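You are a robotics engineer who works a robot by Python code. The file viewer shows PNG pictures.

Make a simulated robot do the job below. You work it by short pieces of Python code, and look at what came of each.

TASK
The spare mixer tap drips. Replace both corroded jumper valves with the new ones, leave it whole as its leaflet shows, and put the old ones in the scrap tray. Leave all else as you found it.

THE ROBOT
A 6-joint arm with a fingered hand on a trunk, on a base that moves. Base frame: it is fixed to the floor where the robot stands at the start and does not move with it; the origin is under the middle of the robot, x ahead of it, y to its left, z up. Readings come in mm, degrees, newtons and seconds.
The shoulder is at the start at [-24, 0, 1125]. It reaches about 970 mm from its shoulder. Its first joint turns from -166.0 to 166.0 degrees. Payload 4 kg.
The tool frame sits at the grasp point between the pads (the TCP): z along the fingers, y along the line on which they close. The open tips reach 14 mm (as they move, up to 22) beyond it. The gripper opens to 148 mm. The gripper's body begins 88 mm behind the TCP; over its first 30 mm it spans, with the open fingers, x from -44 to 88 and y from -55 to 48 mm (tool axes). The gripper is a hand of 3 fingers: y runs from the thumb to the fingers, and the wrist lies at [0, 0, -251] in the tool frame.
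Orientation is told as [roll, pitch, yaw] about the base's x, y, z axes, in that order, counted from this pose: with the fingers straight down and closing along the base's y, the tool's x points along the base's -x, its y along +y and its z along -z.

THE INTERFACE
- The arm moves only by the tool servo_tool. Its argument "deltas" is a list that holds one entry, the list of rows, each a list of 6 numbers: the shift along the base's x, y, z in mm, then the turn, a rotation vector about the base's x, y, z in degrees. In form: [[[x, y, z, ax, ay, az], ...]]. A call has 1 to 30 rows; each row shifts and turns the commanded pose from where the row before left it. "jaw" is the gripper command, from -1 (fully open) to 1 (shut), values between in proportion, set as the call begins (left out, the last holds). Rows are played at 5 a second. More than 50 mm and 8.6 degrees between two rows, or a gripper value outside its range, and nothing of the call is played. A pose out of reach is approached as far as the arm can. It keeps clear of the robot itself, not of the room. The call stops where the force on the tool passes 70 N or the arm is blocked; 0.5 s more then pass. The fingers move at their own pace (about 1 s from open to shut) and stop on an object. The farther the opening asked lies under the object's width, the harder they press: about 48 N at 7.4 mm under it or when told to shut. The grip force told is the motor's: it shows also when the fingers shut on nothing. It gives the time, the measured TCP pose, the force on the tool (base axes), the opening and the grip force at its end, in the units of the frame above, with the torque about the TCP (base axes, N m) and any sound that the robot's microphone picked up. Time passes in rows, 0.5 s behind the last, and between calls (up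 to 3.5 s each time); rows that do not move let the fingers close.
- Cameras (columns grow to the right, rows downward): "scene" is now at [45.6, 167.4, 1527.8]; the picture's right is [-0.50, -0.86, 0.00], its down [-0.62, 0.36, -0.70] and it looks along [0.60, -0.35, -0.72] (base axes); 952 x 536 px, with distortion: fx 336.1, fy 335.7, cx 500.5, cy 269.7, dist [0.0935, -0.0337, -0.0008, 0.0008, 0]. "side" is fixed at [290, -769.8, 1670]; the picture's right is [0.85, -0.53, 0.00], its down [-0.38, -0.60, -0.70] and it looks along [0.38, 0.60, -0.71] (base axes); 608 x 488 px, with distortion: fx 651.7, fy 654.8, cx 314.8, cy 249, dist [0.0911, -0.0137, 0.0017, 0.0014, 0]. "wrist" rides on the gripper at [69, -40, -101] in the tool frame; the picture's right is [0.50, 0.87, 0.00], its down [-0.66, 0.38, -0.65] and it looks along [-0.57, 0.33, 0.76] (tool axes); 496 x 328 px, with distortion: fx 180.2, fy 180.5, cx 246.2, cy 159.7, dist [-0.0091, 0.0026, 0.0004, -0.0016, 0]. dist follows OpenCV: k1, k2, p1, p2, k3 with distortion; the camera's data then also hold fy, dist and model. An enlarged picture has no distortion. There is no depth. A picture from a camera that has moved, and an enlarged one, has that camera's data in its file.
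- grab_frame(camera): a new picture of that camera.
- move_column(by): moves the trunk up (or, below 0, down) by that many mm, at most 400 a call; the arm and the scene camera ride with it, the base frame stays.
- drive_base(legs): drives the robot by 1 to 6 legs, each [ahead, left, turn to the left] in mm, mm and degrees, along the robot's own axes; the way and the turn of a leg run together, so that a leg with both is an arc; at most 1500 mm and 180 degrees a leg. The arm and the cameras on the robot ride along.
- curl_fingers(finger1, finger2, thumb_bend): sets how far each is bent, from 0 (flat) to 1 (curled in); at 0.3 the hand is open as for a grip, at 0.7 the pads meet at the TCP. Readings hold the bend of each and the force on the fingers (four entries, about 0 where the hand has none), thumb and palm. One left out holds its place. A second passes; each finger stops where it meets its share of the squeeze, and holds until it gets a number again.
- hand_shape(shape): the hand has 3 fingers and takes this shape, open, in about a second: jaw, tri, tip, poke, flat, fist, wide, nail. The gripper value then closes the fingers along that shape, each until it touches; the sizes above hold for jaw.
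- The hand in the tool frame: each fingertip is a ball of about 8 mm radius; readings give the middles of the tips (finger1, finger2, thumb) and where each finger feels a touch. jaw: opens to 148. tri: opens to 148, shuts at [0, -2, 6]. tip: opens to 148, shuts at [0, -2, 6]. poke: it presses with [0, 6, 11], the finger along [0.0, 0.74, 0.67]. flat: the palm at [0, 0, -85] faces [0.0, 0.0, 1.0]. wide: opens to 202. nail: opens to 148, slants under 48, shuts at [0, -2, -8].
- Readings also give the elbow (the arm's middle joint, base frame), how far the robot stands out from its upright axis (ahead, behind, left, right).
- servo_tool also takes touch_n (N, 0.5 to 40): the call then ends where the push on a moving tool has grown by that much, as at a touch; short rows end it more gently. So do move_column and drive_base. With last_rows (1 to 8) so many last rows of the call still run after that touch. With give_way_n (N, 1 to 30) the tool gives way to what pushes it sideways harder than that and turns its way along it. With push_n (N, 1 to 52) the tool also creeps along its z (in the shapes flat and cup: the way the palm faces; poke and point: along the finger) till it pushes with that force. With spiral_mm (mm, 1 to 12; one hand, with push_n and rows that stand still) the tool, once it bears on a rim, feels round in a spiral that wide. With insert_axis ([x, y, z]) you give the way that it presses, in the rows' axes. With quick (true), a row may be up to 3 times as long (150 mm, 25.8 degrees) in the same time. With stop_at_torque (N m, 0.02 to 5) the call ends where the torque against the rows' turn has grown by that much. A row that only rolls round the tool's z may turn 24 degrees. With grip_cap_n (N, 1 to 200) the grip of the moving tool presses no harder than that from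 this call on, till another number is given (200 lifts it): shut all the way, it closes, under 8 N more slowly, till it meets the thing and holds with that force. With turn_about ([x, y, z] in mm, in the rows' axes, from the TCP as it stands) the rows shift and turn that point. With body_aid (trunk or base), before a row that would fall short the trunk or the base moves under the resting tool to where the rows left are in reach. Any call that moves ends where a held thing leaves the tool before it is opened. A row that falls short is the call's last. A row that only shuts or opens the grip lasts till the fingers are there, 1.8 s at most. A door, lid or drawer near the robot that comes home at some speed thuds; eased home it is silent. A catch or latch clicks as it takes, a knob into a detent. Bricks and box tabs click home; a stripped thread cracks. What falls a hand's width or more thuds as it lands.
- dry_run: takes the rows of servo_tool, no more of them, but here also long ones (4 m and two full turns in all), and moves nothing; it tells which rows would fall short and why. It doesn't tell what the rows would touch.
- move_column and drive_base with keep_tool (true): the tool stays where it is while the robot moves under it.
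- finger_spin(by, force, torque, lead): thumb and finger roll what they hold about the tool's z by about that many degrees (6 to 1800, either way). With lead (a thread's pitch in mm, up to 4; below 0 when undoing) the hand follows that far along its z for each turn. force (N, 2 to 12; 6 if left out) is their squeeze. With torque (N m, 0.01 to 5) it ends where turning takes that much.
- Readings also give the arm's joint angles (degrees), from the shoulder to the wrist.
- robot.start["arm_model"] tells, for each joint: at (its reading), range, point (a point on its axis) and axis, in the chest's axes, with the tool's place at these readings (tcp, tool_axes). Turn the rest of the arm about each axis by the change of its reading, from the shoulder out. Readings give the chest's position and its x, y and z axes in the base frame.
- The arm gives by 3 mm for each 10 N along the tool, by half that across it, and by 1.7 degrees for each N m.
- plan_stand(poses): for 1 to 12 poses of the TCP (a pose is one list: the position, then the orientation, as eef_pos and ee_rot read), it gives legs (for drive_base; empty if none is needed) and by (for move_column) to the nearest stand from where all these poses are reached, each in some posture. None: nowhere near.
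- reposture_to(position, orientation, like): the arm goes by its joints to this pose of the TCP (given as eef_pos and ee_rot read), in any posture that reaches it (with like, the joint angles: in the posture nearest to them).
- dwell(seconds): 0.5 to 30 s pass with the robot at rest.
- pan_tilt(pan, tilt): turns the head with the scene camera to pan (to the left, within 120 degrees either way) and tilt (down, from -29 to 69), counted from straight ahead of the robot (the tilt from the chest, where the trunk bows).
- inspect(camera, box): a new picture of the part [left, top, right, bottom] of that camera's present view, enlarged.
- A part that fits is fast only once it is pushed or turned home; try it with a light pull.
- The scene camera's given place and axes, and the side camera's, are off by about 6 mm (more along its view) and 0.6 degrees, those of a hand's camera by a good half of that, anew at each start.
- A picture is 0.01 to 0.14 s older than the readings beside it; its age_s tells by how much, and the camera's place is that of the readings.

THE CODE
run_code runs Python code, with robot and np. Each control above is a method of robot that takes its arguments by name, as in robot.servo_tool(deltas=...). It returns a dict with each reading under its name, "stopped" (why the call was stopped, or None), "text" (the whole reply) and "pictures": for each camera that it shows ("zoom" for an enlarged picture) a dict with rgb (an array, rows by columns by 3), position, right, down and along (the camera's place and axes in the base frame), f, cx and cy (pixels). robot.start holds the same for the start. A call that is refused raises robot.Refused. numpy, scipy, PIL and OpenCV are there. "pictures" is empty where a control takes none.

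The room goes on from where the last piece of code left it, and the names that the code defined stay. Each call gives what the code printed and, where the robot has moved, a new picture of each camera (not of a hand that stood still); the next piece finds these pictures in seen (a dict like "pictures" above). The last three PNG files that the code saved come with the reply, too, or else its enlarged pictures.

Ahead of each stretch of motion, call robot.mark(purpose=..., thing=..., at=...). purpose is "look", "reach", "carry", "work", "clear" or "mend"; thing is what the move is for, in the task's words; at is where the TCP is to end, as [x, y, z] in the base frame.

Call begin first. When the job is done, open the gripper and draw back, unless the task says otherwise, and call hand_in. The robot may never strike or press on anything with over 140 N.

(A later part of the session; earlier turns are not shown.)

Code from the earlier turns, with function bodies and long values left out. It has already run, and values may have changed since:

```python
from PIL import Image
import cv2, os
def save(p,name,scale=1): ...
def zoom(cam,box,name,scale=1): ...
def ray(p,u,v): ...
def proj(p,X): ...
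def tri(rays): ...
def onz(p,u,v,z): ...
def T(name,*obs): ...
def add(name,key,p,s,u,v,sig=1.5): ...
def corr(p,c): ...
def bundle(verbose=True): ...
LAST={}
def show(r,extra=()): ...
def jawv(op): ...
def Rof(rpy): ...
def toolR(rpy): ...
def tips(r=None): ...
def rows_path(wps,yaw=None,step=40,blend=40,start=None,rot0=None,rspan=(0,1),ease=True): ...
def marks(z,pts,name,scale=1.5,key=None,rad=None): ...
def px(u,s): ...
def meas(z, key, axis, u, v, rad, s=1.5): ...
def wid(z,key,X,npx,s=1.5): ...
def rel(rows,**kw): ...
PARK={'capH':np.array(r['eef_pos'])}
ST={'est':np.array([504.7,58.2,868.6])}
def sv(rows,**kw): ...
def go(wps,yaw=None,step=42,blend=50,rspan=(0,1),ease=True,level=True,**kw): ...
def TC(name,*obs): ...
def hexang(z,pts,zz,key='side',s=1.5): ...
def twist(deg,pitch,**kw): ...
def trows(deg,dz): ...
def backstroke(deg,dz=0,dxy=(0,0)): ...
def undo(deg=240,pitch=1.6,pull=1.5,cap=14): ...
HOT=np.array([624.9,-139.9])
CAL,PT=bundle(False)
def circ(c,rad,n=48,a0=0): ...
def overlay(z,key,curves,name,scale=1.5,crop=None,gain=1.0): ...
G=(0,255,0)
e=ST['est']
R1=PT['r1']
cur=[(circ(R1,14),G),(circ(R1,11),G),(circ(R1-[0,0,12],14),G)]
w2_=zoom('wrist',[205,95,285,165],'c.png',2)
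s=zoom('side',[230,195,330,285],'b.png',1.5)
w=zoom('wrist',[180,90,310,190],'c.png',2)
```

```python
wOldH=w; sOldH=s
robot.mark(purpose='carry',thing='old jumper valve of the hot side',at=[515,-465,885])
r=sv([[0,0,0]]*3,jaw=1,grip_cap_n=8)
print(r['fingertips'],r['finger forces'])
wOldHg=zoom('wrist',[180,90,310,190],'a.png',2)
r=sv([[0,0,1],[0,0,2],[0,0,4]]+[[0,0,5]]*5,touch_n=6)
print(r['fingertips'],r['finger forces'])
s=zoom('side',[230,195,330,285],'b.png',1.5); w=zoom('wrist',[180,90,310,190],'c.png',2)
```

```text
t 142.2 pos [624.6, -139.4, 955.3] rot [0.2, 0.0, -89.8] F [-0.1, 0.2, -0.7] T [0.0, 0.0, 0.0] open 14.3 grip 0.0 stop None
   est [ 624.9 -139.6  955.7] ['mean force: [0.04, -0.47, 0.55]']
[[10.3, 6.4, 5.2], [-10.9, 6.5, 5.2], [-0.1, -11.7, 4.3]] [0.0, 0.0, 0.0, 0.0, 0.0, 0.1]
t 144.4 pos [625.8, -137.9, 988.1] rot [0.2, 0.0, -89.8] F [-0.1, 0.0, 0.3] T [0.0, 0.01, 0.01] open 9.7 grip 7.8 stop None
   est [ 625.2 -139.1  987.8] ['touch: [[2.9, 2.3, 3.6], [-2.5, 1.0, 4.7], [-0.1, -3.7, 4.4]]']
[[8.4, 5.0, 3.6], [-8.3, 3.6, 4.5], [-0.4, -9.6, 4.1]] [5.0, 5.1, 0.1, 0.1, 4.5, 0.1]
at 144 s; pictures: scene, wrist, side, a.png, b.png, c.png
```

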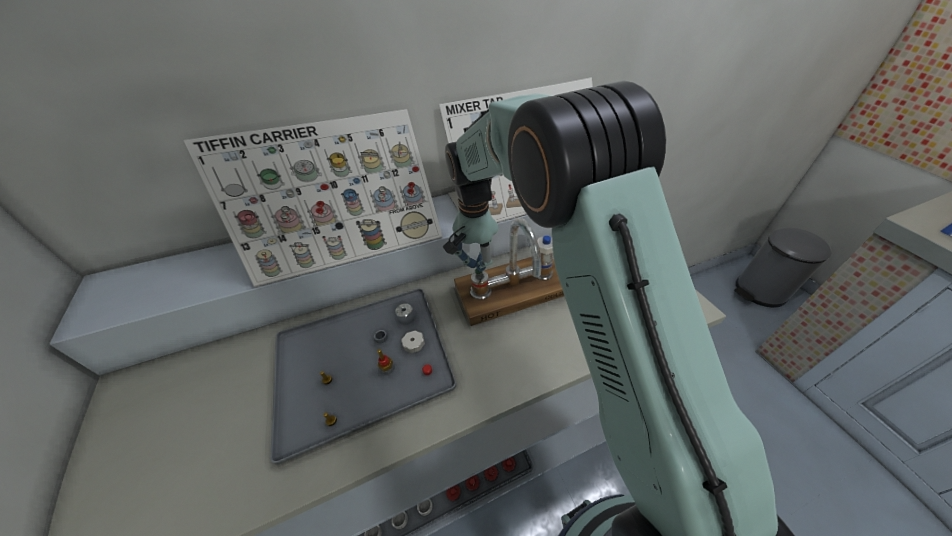

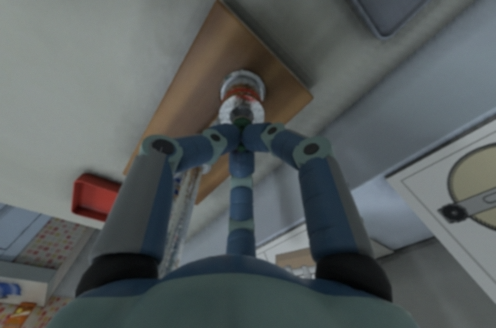

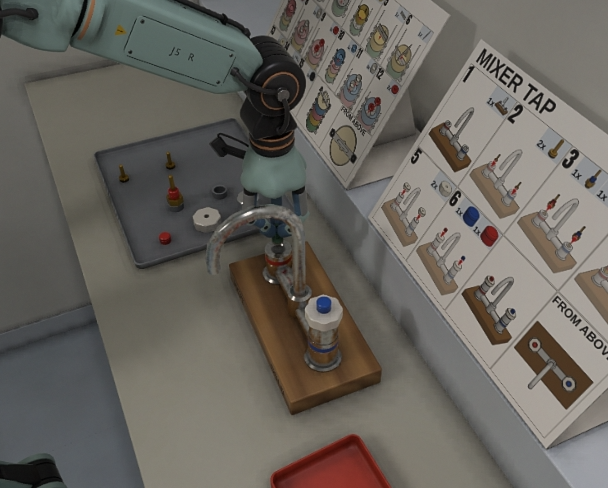

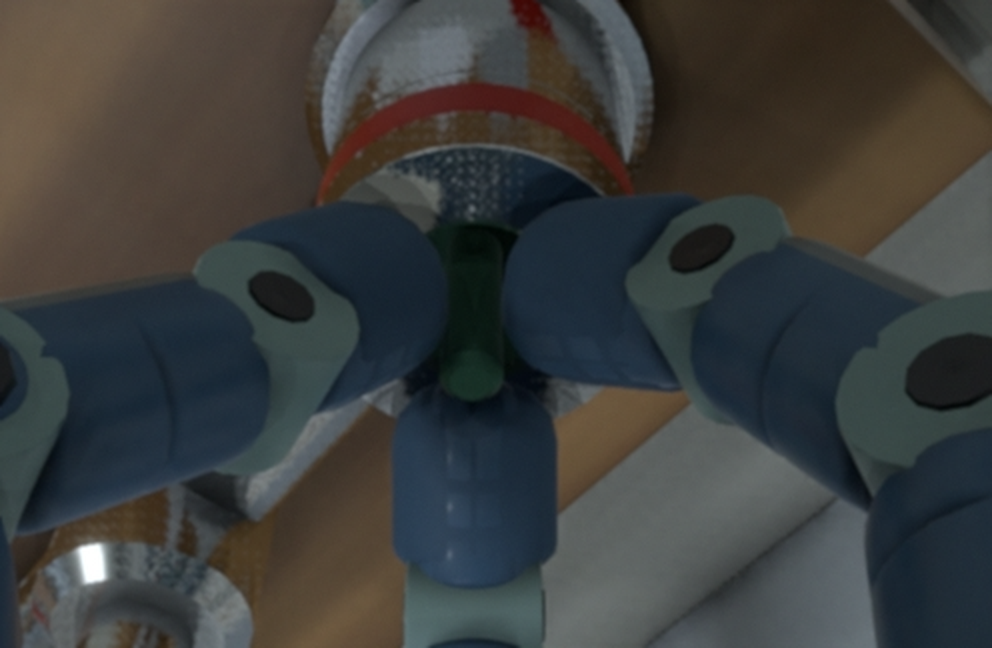

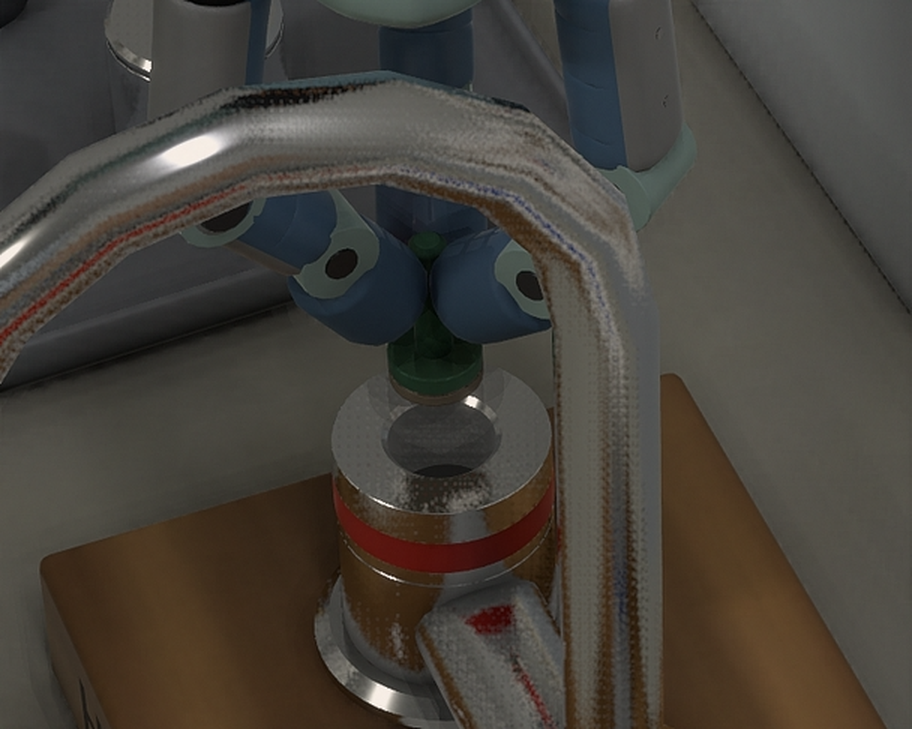

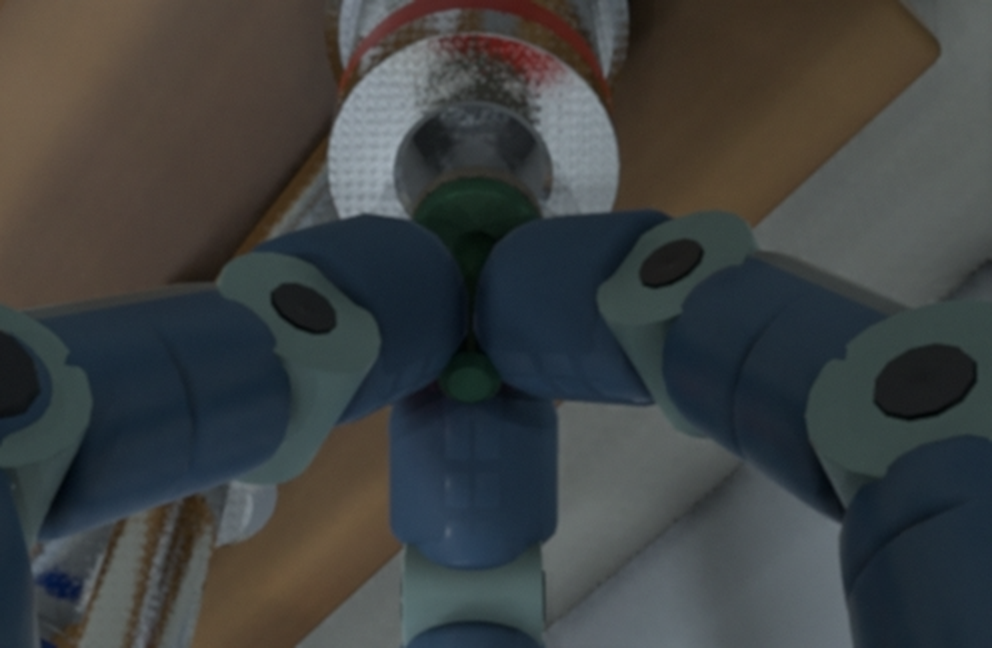

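```python
sOldUp=s; wOldUp=w
r=go([[624,-135,1172],[545,-420,1172],[528,-468,1000],[528,-468,893]],blend=60,step=46)
r=sv([[0,0,-1.5]]*3+[[0,0,-1]]*8,touch_n=2.5)
s=zoom('side',[270,370,420,488],'b.png',1.5); w=zoom('wrist',[130,40,360,230],'c.png',2)
```

```text
t 148.4 pos [527.1, -468.2, 892.9] rot [0.1, 0.0, -89.8] F [-0.6, 0.1, -0.9] T [0.02, 0.03, -0.03] open 9.7 grip 8.4 stop None
   est [ 527.7 -468.1  893. ] ['touch: [[3.1, 2.7, 3.8], [-3.7, 1.1, 4.0], [0.2, -3.5, 3.8]]']
t 150.3 pos [526.8, -467.7, 887.9] rot [0.2, 0.0, -89.8] F [0.7, 0.0, 2.4] T [0.02, -0.01, 0.01] open 9.7 grip 8.1 stop stopped in row 7: the force on the tool changed by as much as was asked; the commanded pose now lies on the row's line, as far along as the tool got
   est [ 527.5 -468.   887.9] ['touch: [[3.1, 2.9, 3.9], [-2.3, 2.5, 3.8], [-0.3, -3.7, 3.8]]']
at 150 s; pictures: scene, wrist, side, b.png, c.png
```

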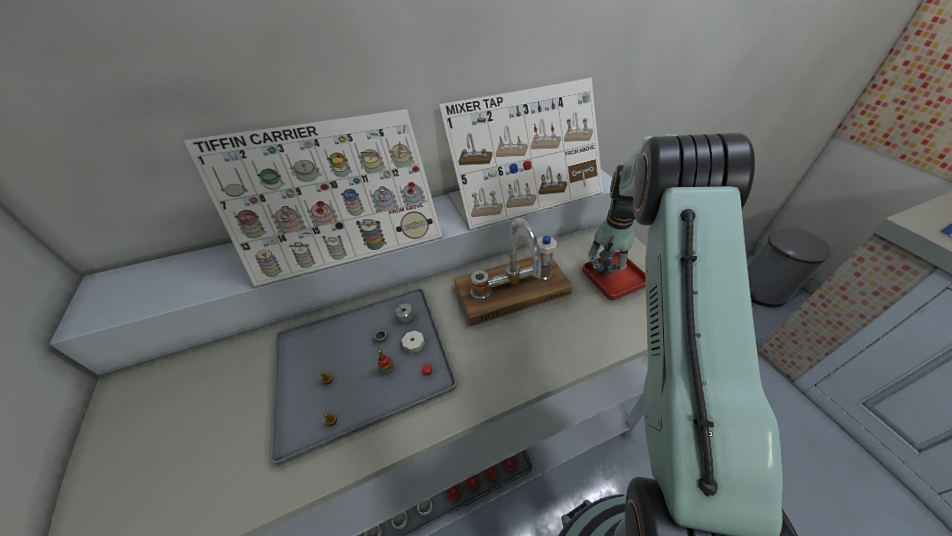

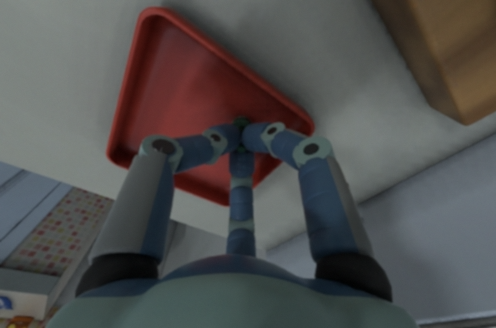

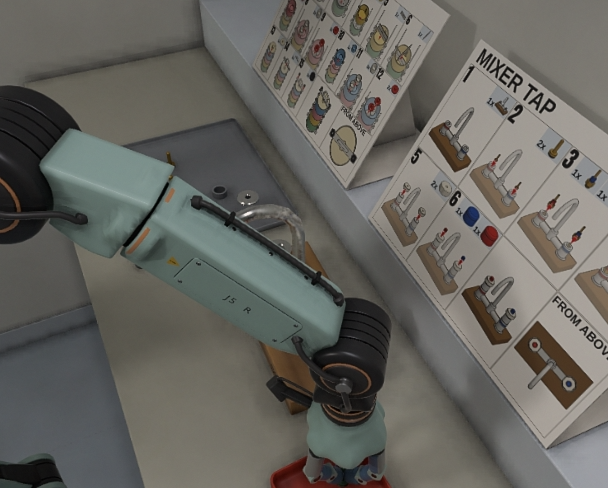

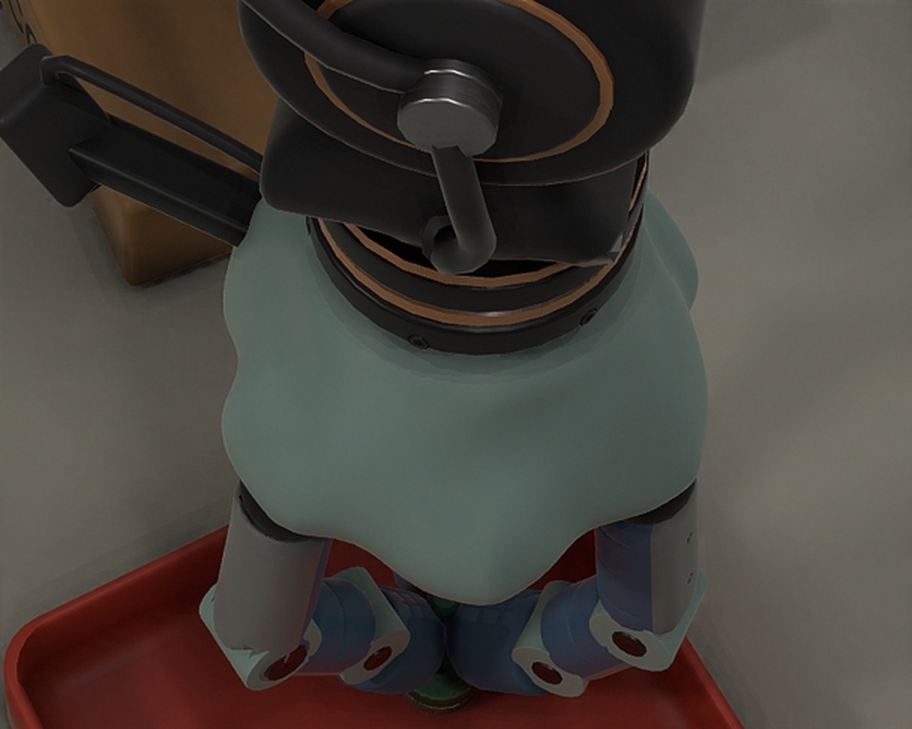

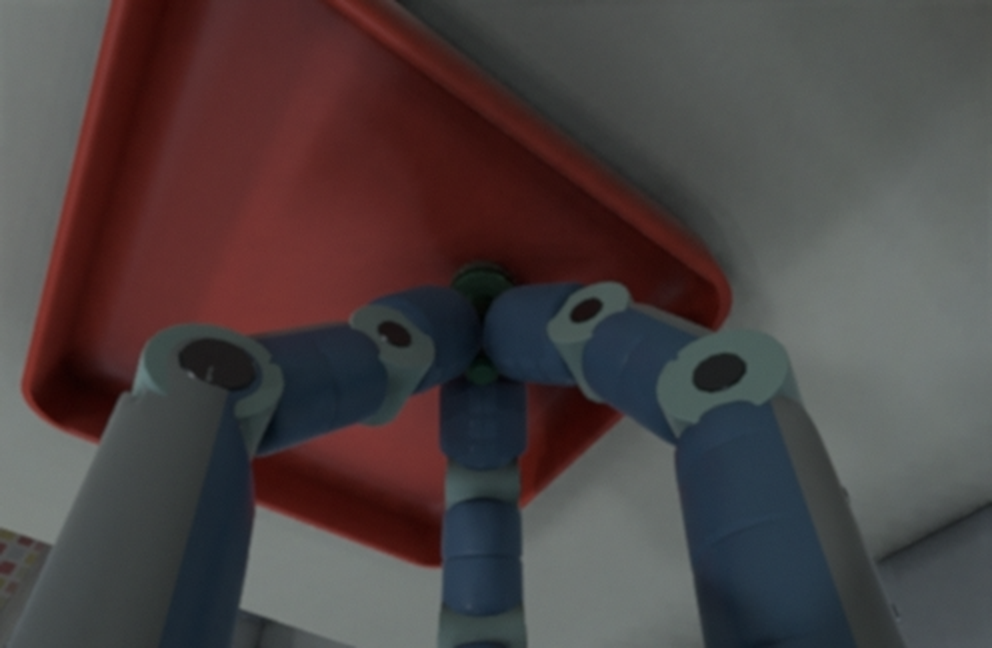

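```python
cTap2=zoom('scene',[440,215,600,305],'a.png',1.5)
cTray2=zoom('scene',[295,290,455,435],'c.png',1.5)
robot.mark(purpose='clear',thing='old jumper valve of the hot side',at=[528,-468,950])
r=sv([[0,0,0.3],[0,0,0.5]],op=28)
robot.mark(purpose='reach',thing='new jumper valve for the hot side',at=[507,251,888])
VA=np.array([507.0,251.3])
r=go([[527.5,-468,995],[510,-310,1152],[510,-120,1152],[*VA,990],[*VA,888.3]],blend=60,step=47)
s=zoom('side',[75,120,175,205],'b.png',1.5); w=zoom('wrist',[180,90,310,190],'c.png',2)
```

```text
t 151.9 pos [528.4, -468.6, 889.4] rot [0.2, 0.0, -89.8] F [0.0, -0.5, -0.5] T [-0.01, 0.0, 0.0] open 28.4 grip 0.0 stop None
   est [ 527.7 -468.1  888.9] []
t 156.9 pos [505.9, 251.4, 886.3] rot [0.1, 0.1, -89.9] F [-1.1, 0.3, -0.3] T [-0.01, -0.01, 0.02] open 28.5 grip 0.1 stop None
   est [506.7 251.3 887.7] []
at 157 s; pictures: scene, wrist, side, a.png, b.png, c.png
```

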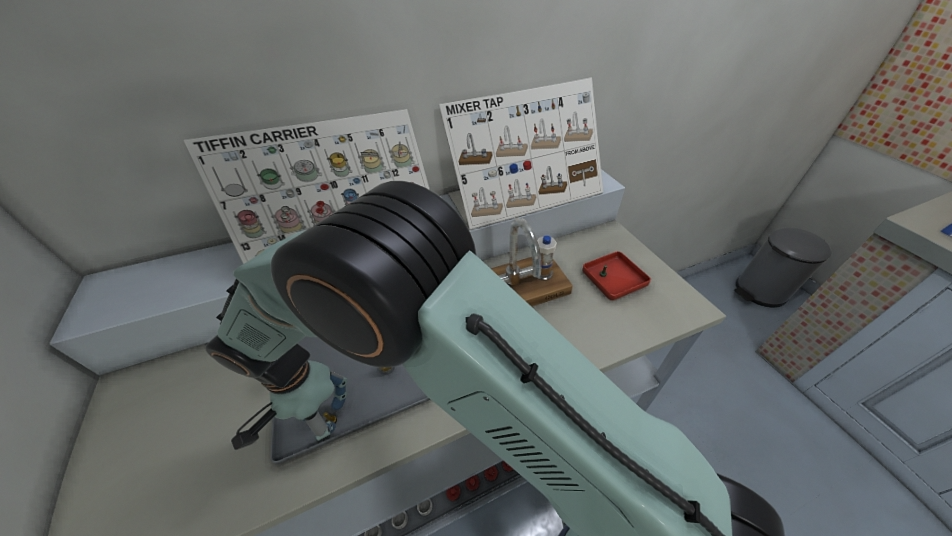

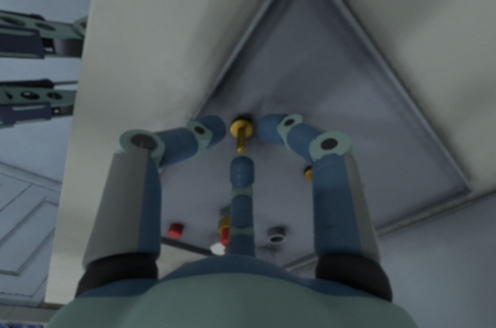

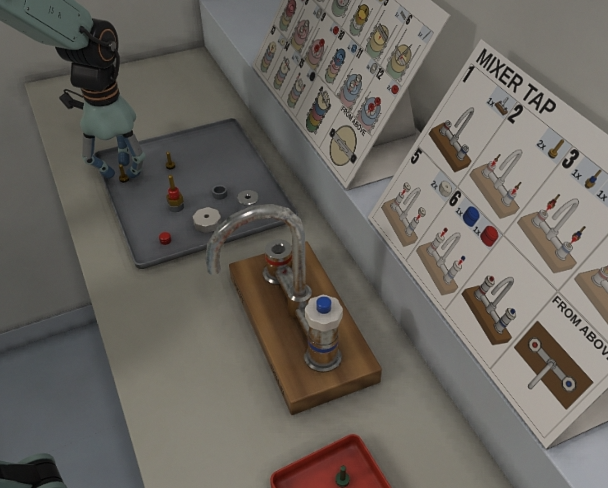

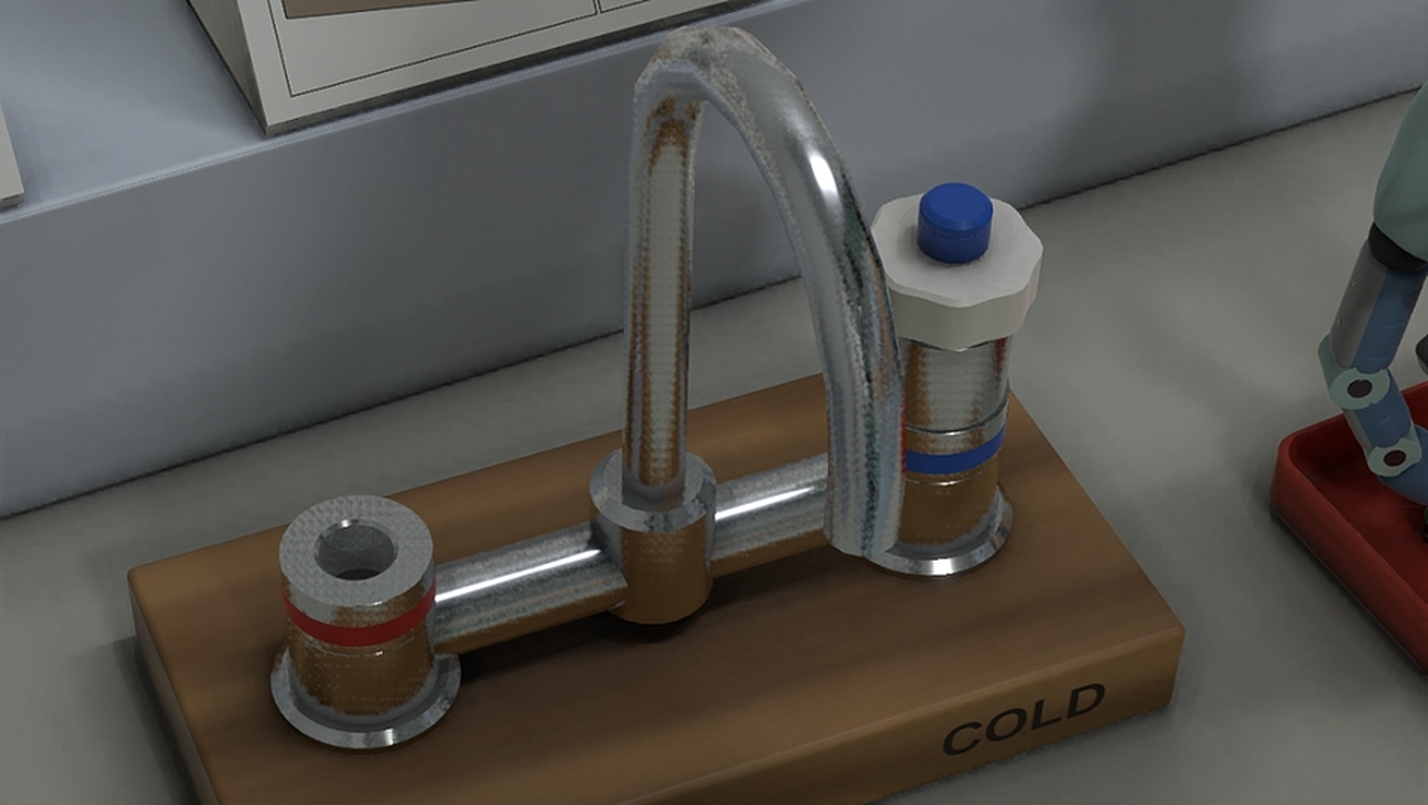

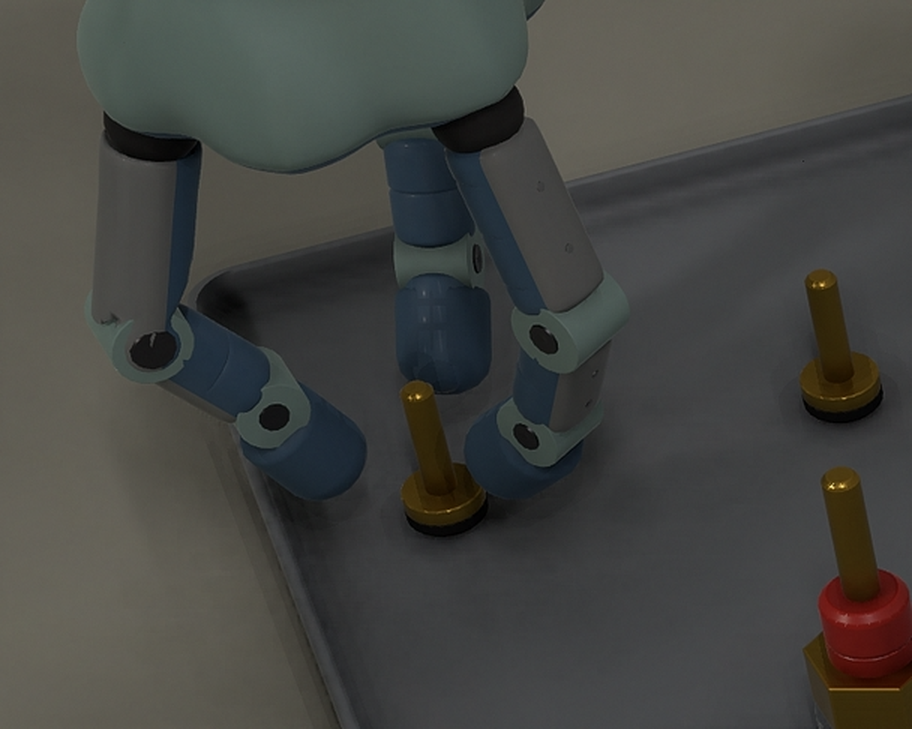

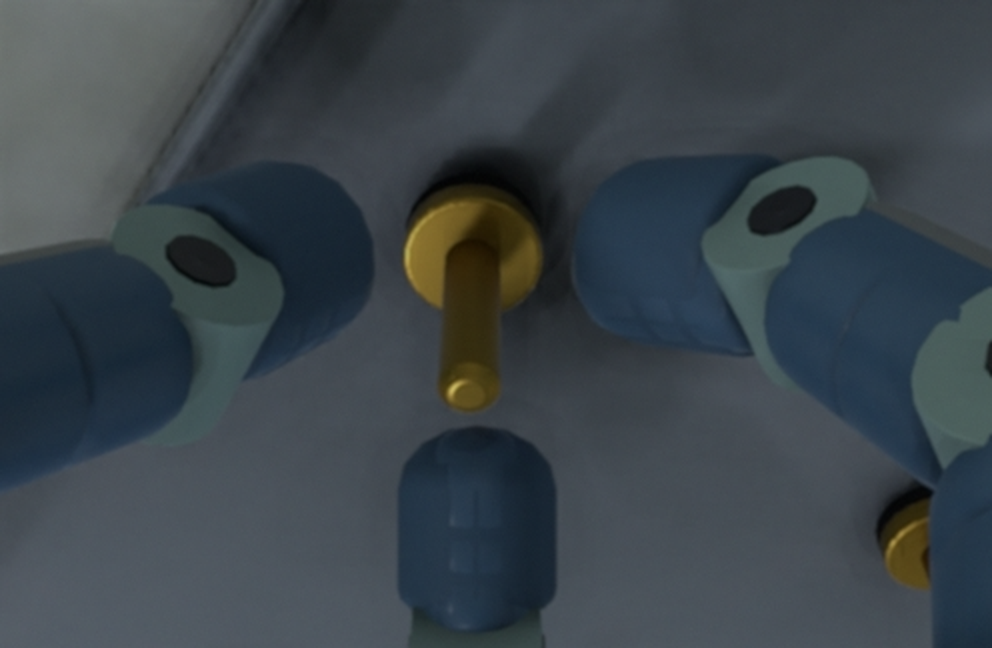

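```python
r=sv([[-0.9,0.5,2.0]]+[[0,0,0]]*6,jaw=1,grip_cap_n=8)
print(r['fingertips'],r['finger forces'])
w=zoom('wrist',[180,90,310,190],'a.png',2)
if r['finger_force']>2:
    robot.mark(purpose='carry',thing='new jumper valve for the hot side',at=[625,-140,956])
    r=go([[506,251.5,1005],[*HOT,1030],[*HOT,982]],blend=55,step=44)
    s=zoom('side',[230,195,330,285],'b.png',1.5); w=zoom('wrist',[180,90,310,190],'c.png',2)
```

```text
t 158.5 pos [505.2, 252.5, 888.4] rot [0.1, 0.1, -89.8] F [0.8, -0.5, -0.6] T [0.0, -0.01, -0.02] open 4.5 grip 7.4 stop None
   est [505.6 252.  889.3] ['mean force: [0.11, -0.03, 0.52]', 'touch: [[1.9, 0.0, 5.6], [-3.7, 0.9, 6.3], [-1.1, -5.3, 5.2]]']
[[4.9, 3.2, 6.6], [-7.9, 4.7, 6.1], [-0.1, -9.9, 5.2]] [6.2, 6.4, 0.0, 0.0, 6.7, 0.0]
t 161.7 pos [625.1, -140.6, 981.9] rot [0.1, 0.2, -89.8] F [-0.4, -0.5, -0.4] T [-0.02, -0.02, 0.01] open 4.5 grip 8.2 stop None
   est [ 625.  -140.1  982. ] ['touch: [[2.1, -0.2, 4.6], [-5.3, 2.1, 6.6], [-0.4, -4.3, 5.3]]']
at 162 s; pictures: scene, wrist, side, a.png, b.png, c.png
```

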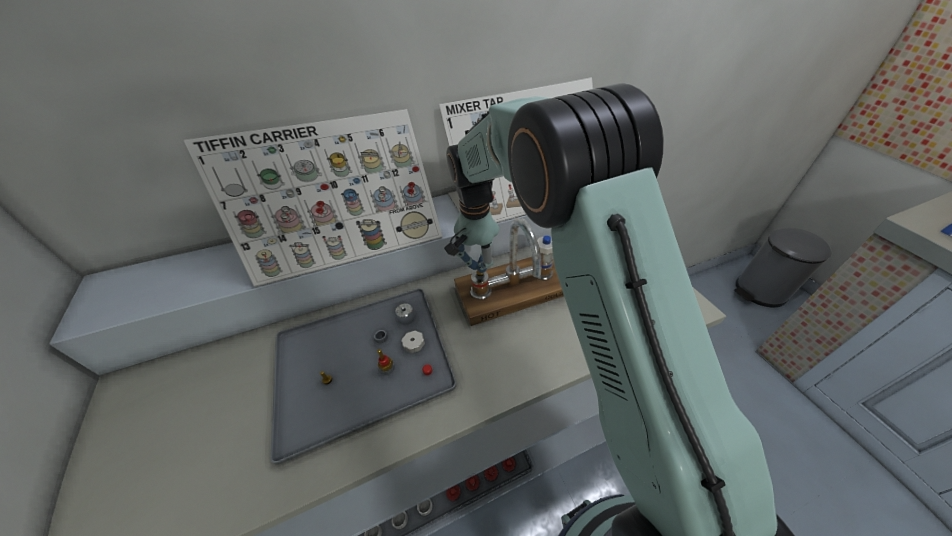

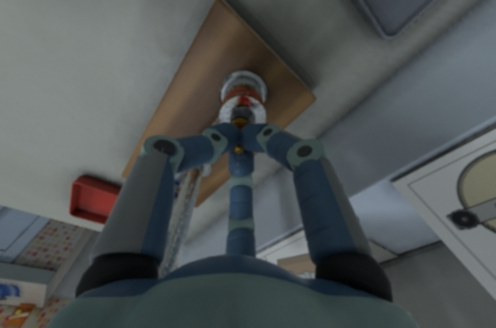

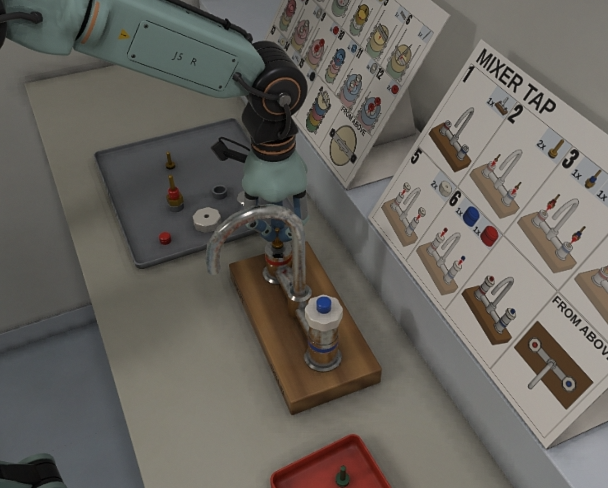

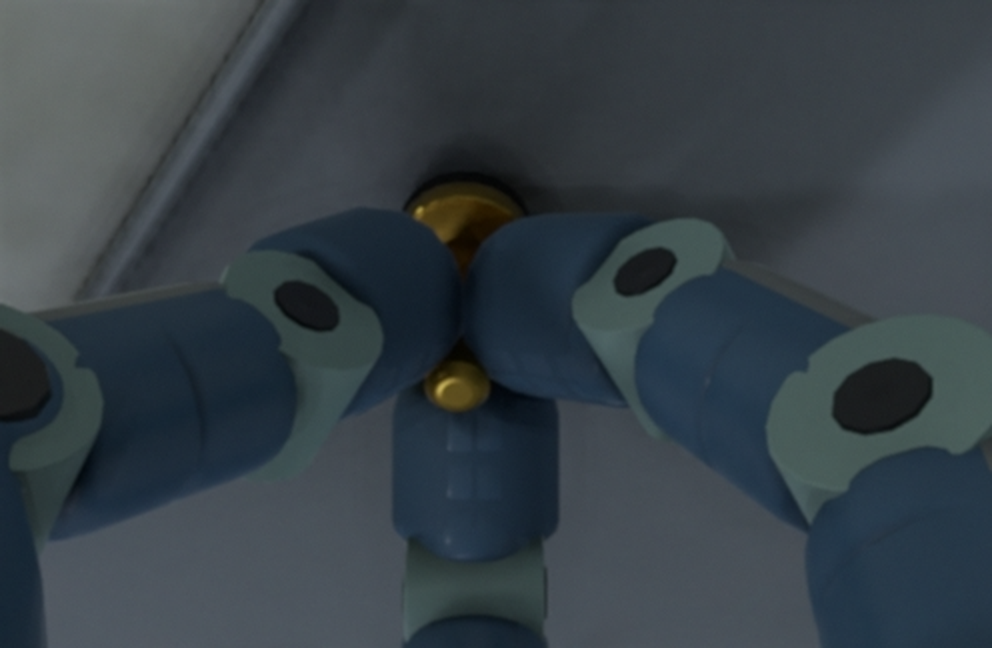

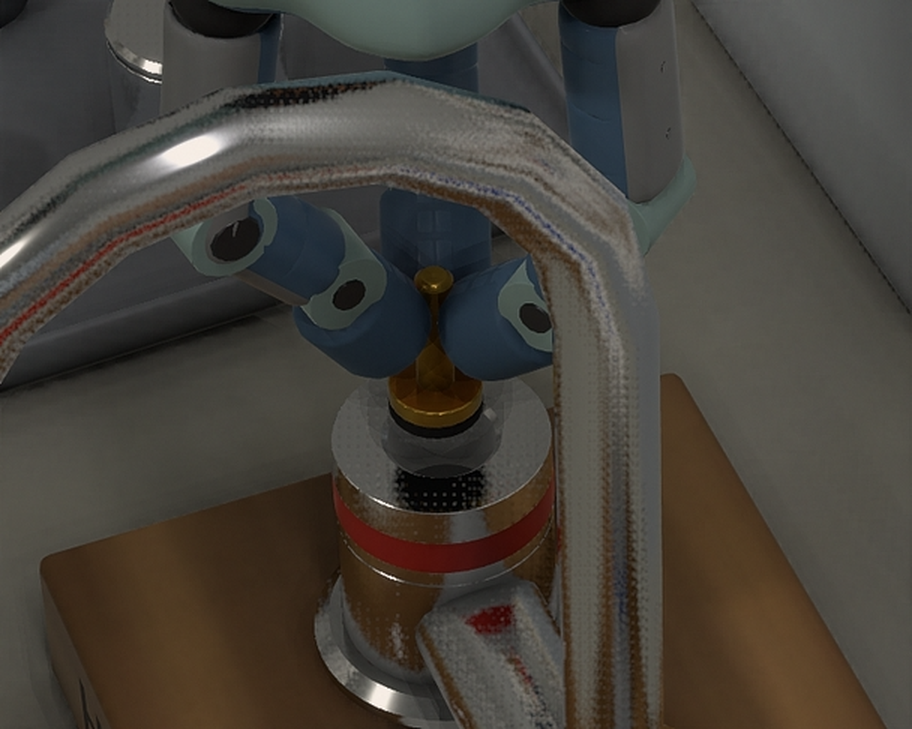

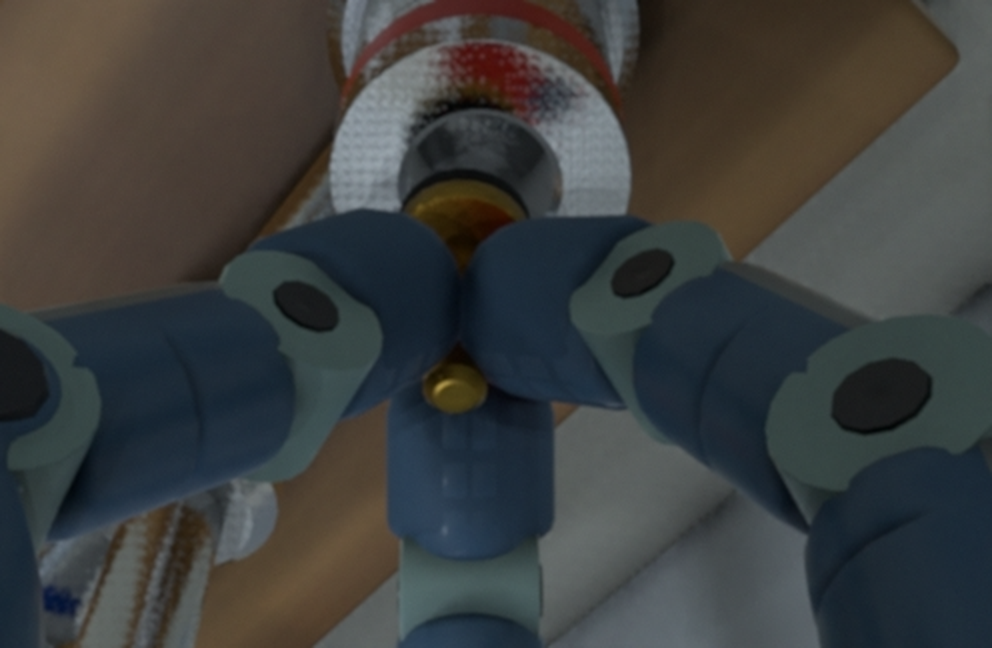

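```python
r=sv([[1.65,0.75,-1.5],[0,0,-1.5]]+[[0,0,-2]]*9+[[0,0,-1]]*8,touch_n=2.5)
print(r['fingertips'],r['finger forces'])
s=zoom('side',[230,195,330,285],'b.png',1.5); w=zoom('wrist',[180,90,310,190],'c.png',2)
```

```text
t 165.7 pos [627.2, -139.4, 952.6] rot [0.2, 0.1, -89.8] F [-0.3, 0.2, 1.6] T [-0.01, -0.04, -0.04] open 4.7 grip 7.6 stop None
   est [ 626.8 -139.4  952.9] ['touch: [[1.9, 0.0, 6.2], [-4.9, 2.1, 6.8], [-0.8, -4.7, 5.6]]']
[[8.1, 3.0, 5.7], [-9.0, 4.3, 6.1], [-0.1, -9.9, 5.2]] [5.5, 9.4, 0.1, 0.1, 8.5, 0.1]
at 166 s; pictures: scene, wrist, side, b.png, c.png
```

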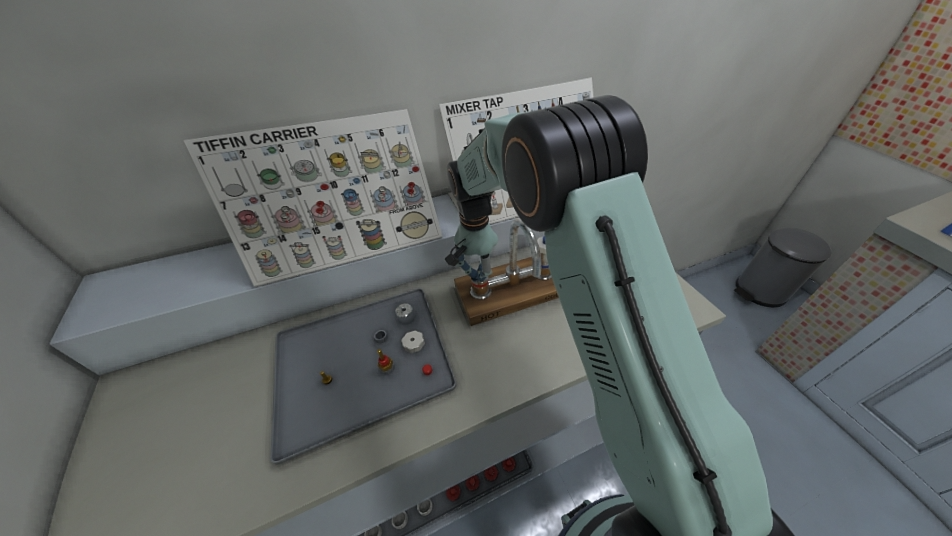

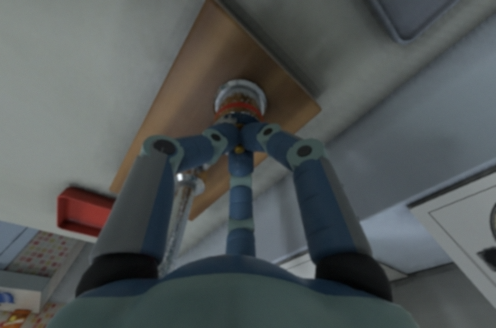

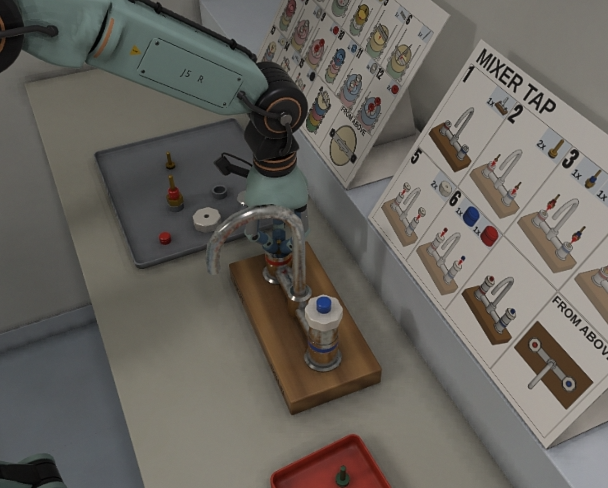

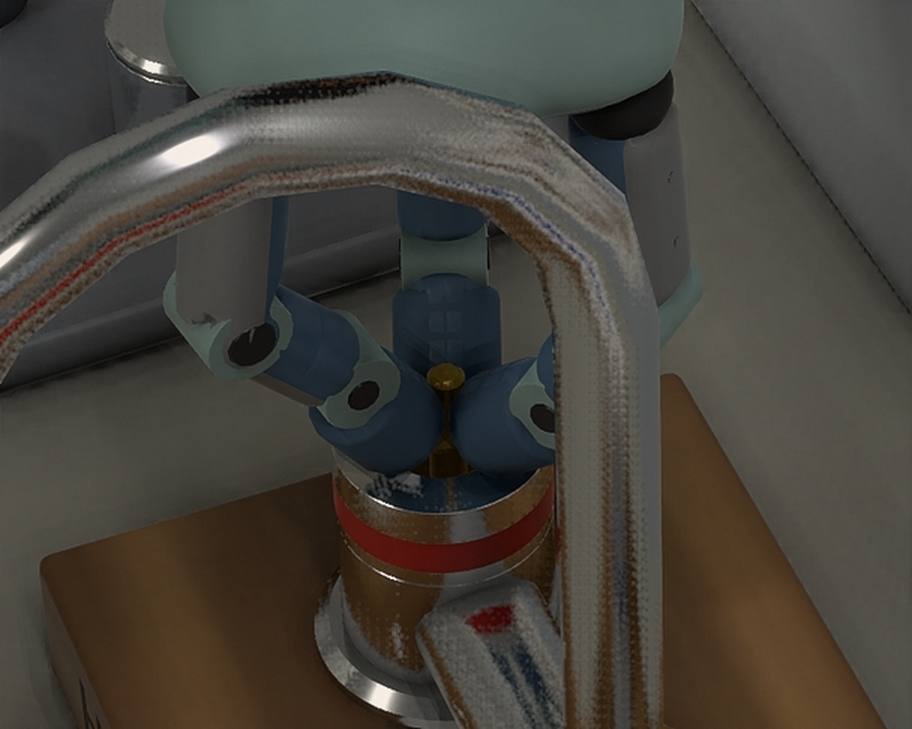

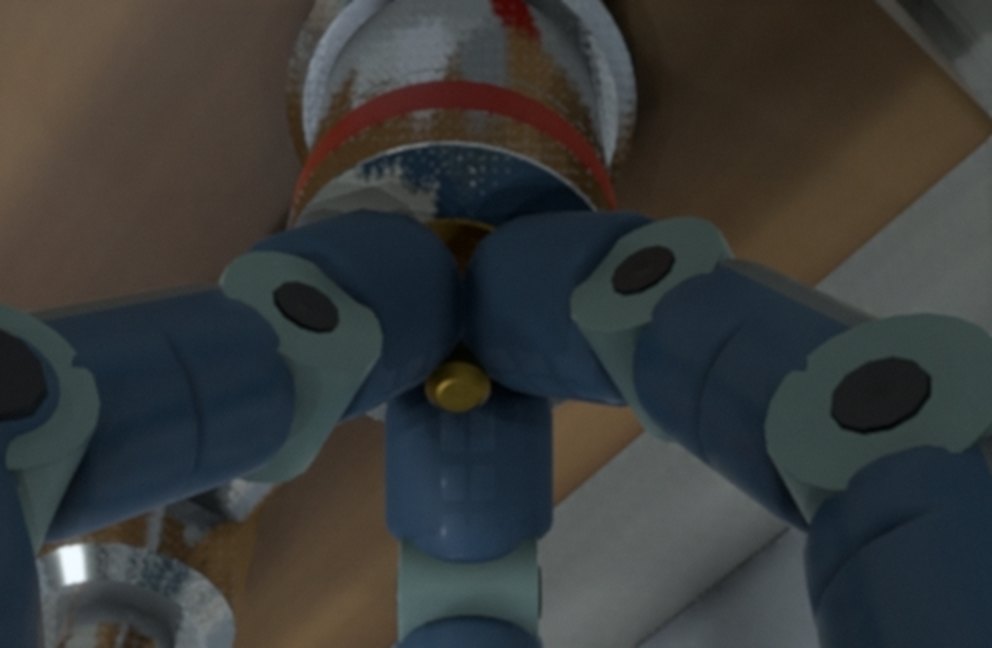

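```python
robot.mark(purpose='clear',thing='new jumper valve for the hot side',at=[626,-139,1000])
r=sv([[0,0,1.0],[0,0,1.0]],op=30)
s=zoom('side',[230,195,330,285],'a.png',1.5); wNewH=zoom('wrist',[180,90,310,190],'c.png',2)
robot.mark(purpose='reach',thing='headwork of the hot side',at=[559,128,881])
r=go([[626.5,-139.4,1015],[558.9,127.8,1010],[558.9,127.8,881.0]],op=40,blend=50)
s=zoom('side',[230,195,330,285],'a.png',1.5); sNewH=s
s=zoom('side',[125,150,225,235],'b.png',1.5); w=zoom('wrist',[160,90,330,220],'c.png',2)
```

```text
t 166.6 pos [626.4, -138.6, 955.2] rot [0.2, 0.1, -89.8] F [-0.3, 0.0, 0.3] T [-0.01, -0.02, 0.05] open 28.1 grip 0.0 stop None
   est [ 626.7 -139.1  955. ] []
t 169.5 pos [559.7, 128.2, 880.8] rot [0.1, 0.0, -89.9] F [-0.3, 0.1, -1.5] T [0.0, 0.02, 0.03] open 41.0 grip 0.2 stop None
   est [559.1 127.9 880.9] []
at 169 s; pictures: scene, wrist, side, a.png, b.png, c.png
```

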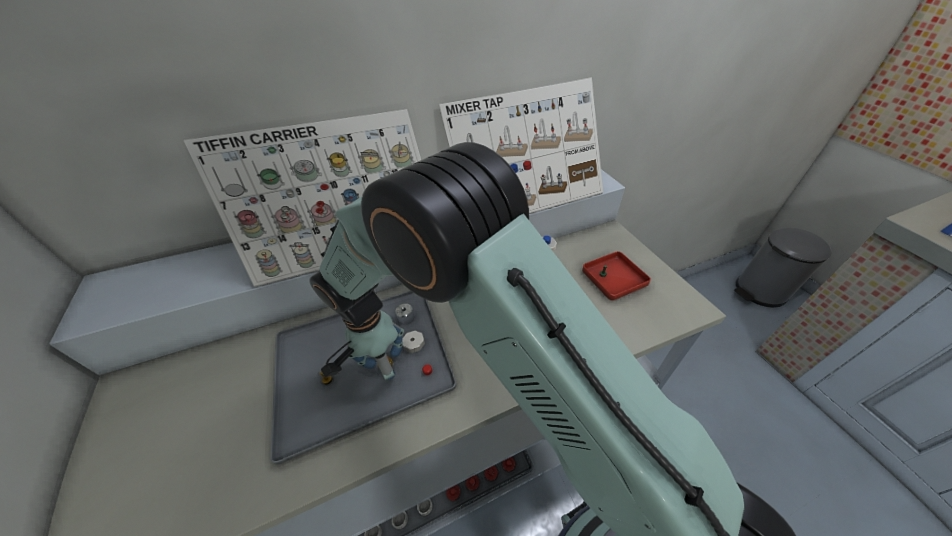

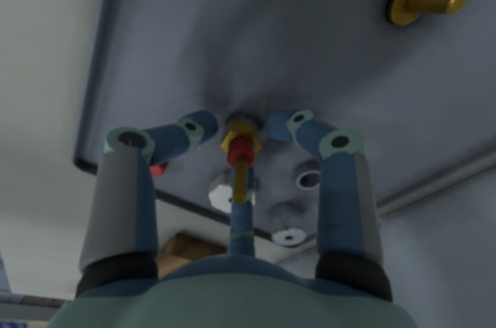

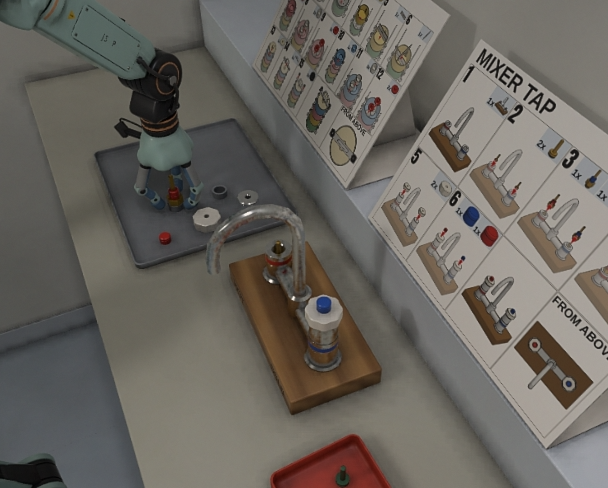

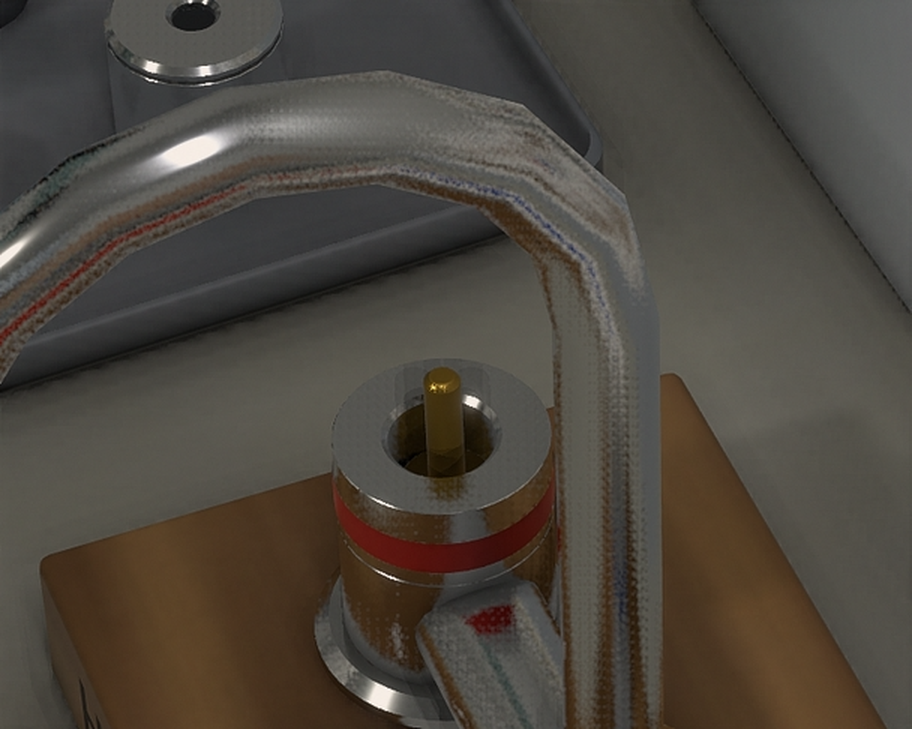

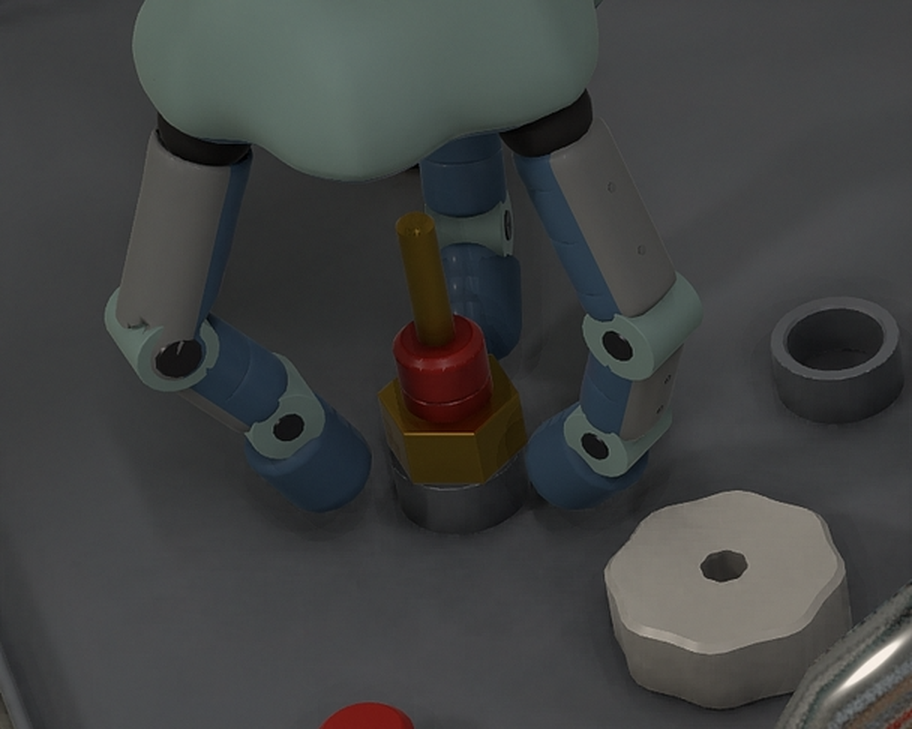

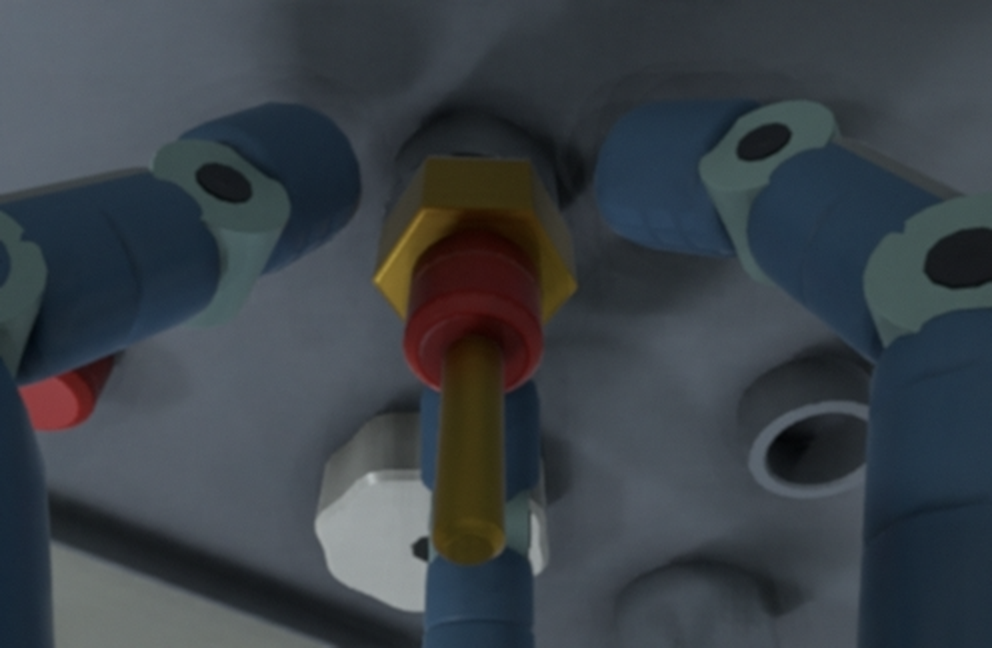

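```python
r=sv([[-1.1,0.0,0]]+[[0,0,0]]*5,jaw=1,grip_cap_n=14)
print(r['fingertips'],r['finger forces'])
w=zoom('wrist',[160,90,330,220],'a.png',2)
robot.mark(purpose='carry',thing='headwork of the hot side',at=[625,-140,962])
r=go([[ST['est'][0],ST['est'][1],1020],[*HOT,1035],[*HOT,986]],blend=55,step=42)
s=zoom('side',[230,195,330,285],'b.png',1.5); w=zoom('wrist',[180,70,310,220],'c.png',2)
```

```text
t 171.0 pos [558.8, 127.0, 881.6] rot [0.1, 0.1, -89.7] F [-0.1, 0.0, 0.0] T [-0.03, -0.01, 0.01] open 23.8 grip 14.0 stop None
   est [558.3 127.6 881.1] ['mean force: [-0.17, 0.26, -0.01]', 'touch: [[10.6, 6.1, 4.4], [-10.7, 6.5, 5.2], [0.5, -12.6, 5.1]]']
[[15.5, 8.3, 5.9], [-16.4, 9.2, 4.4], [0.0, -18.2, 5.4]] [12.4, 11.7, 0.0, 0.0, 11.8, 0.0]
t 173.8 pos [625.2, -139.4, 985.5] rot [0.1, 0.1, -89.7] F [0.3, 0.4, 0.0] T [0.01, -0.02, -0.03] open 23.3 grip 13.8 stop None
   est [ 625.  -139.8  985.9] ['touch: [[11.0, 6.3, 4.7], [-10.5, 7.7, 5.7], [0.6, -13.0, 5.0]]']
at 174 s; pictures: scene, wrist, side, a.png, b.png, c.png
```

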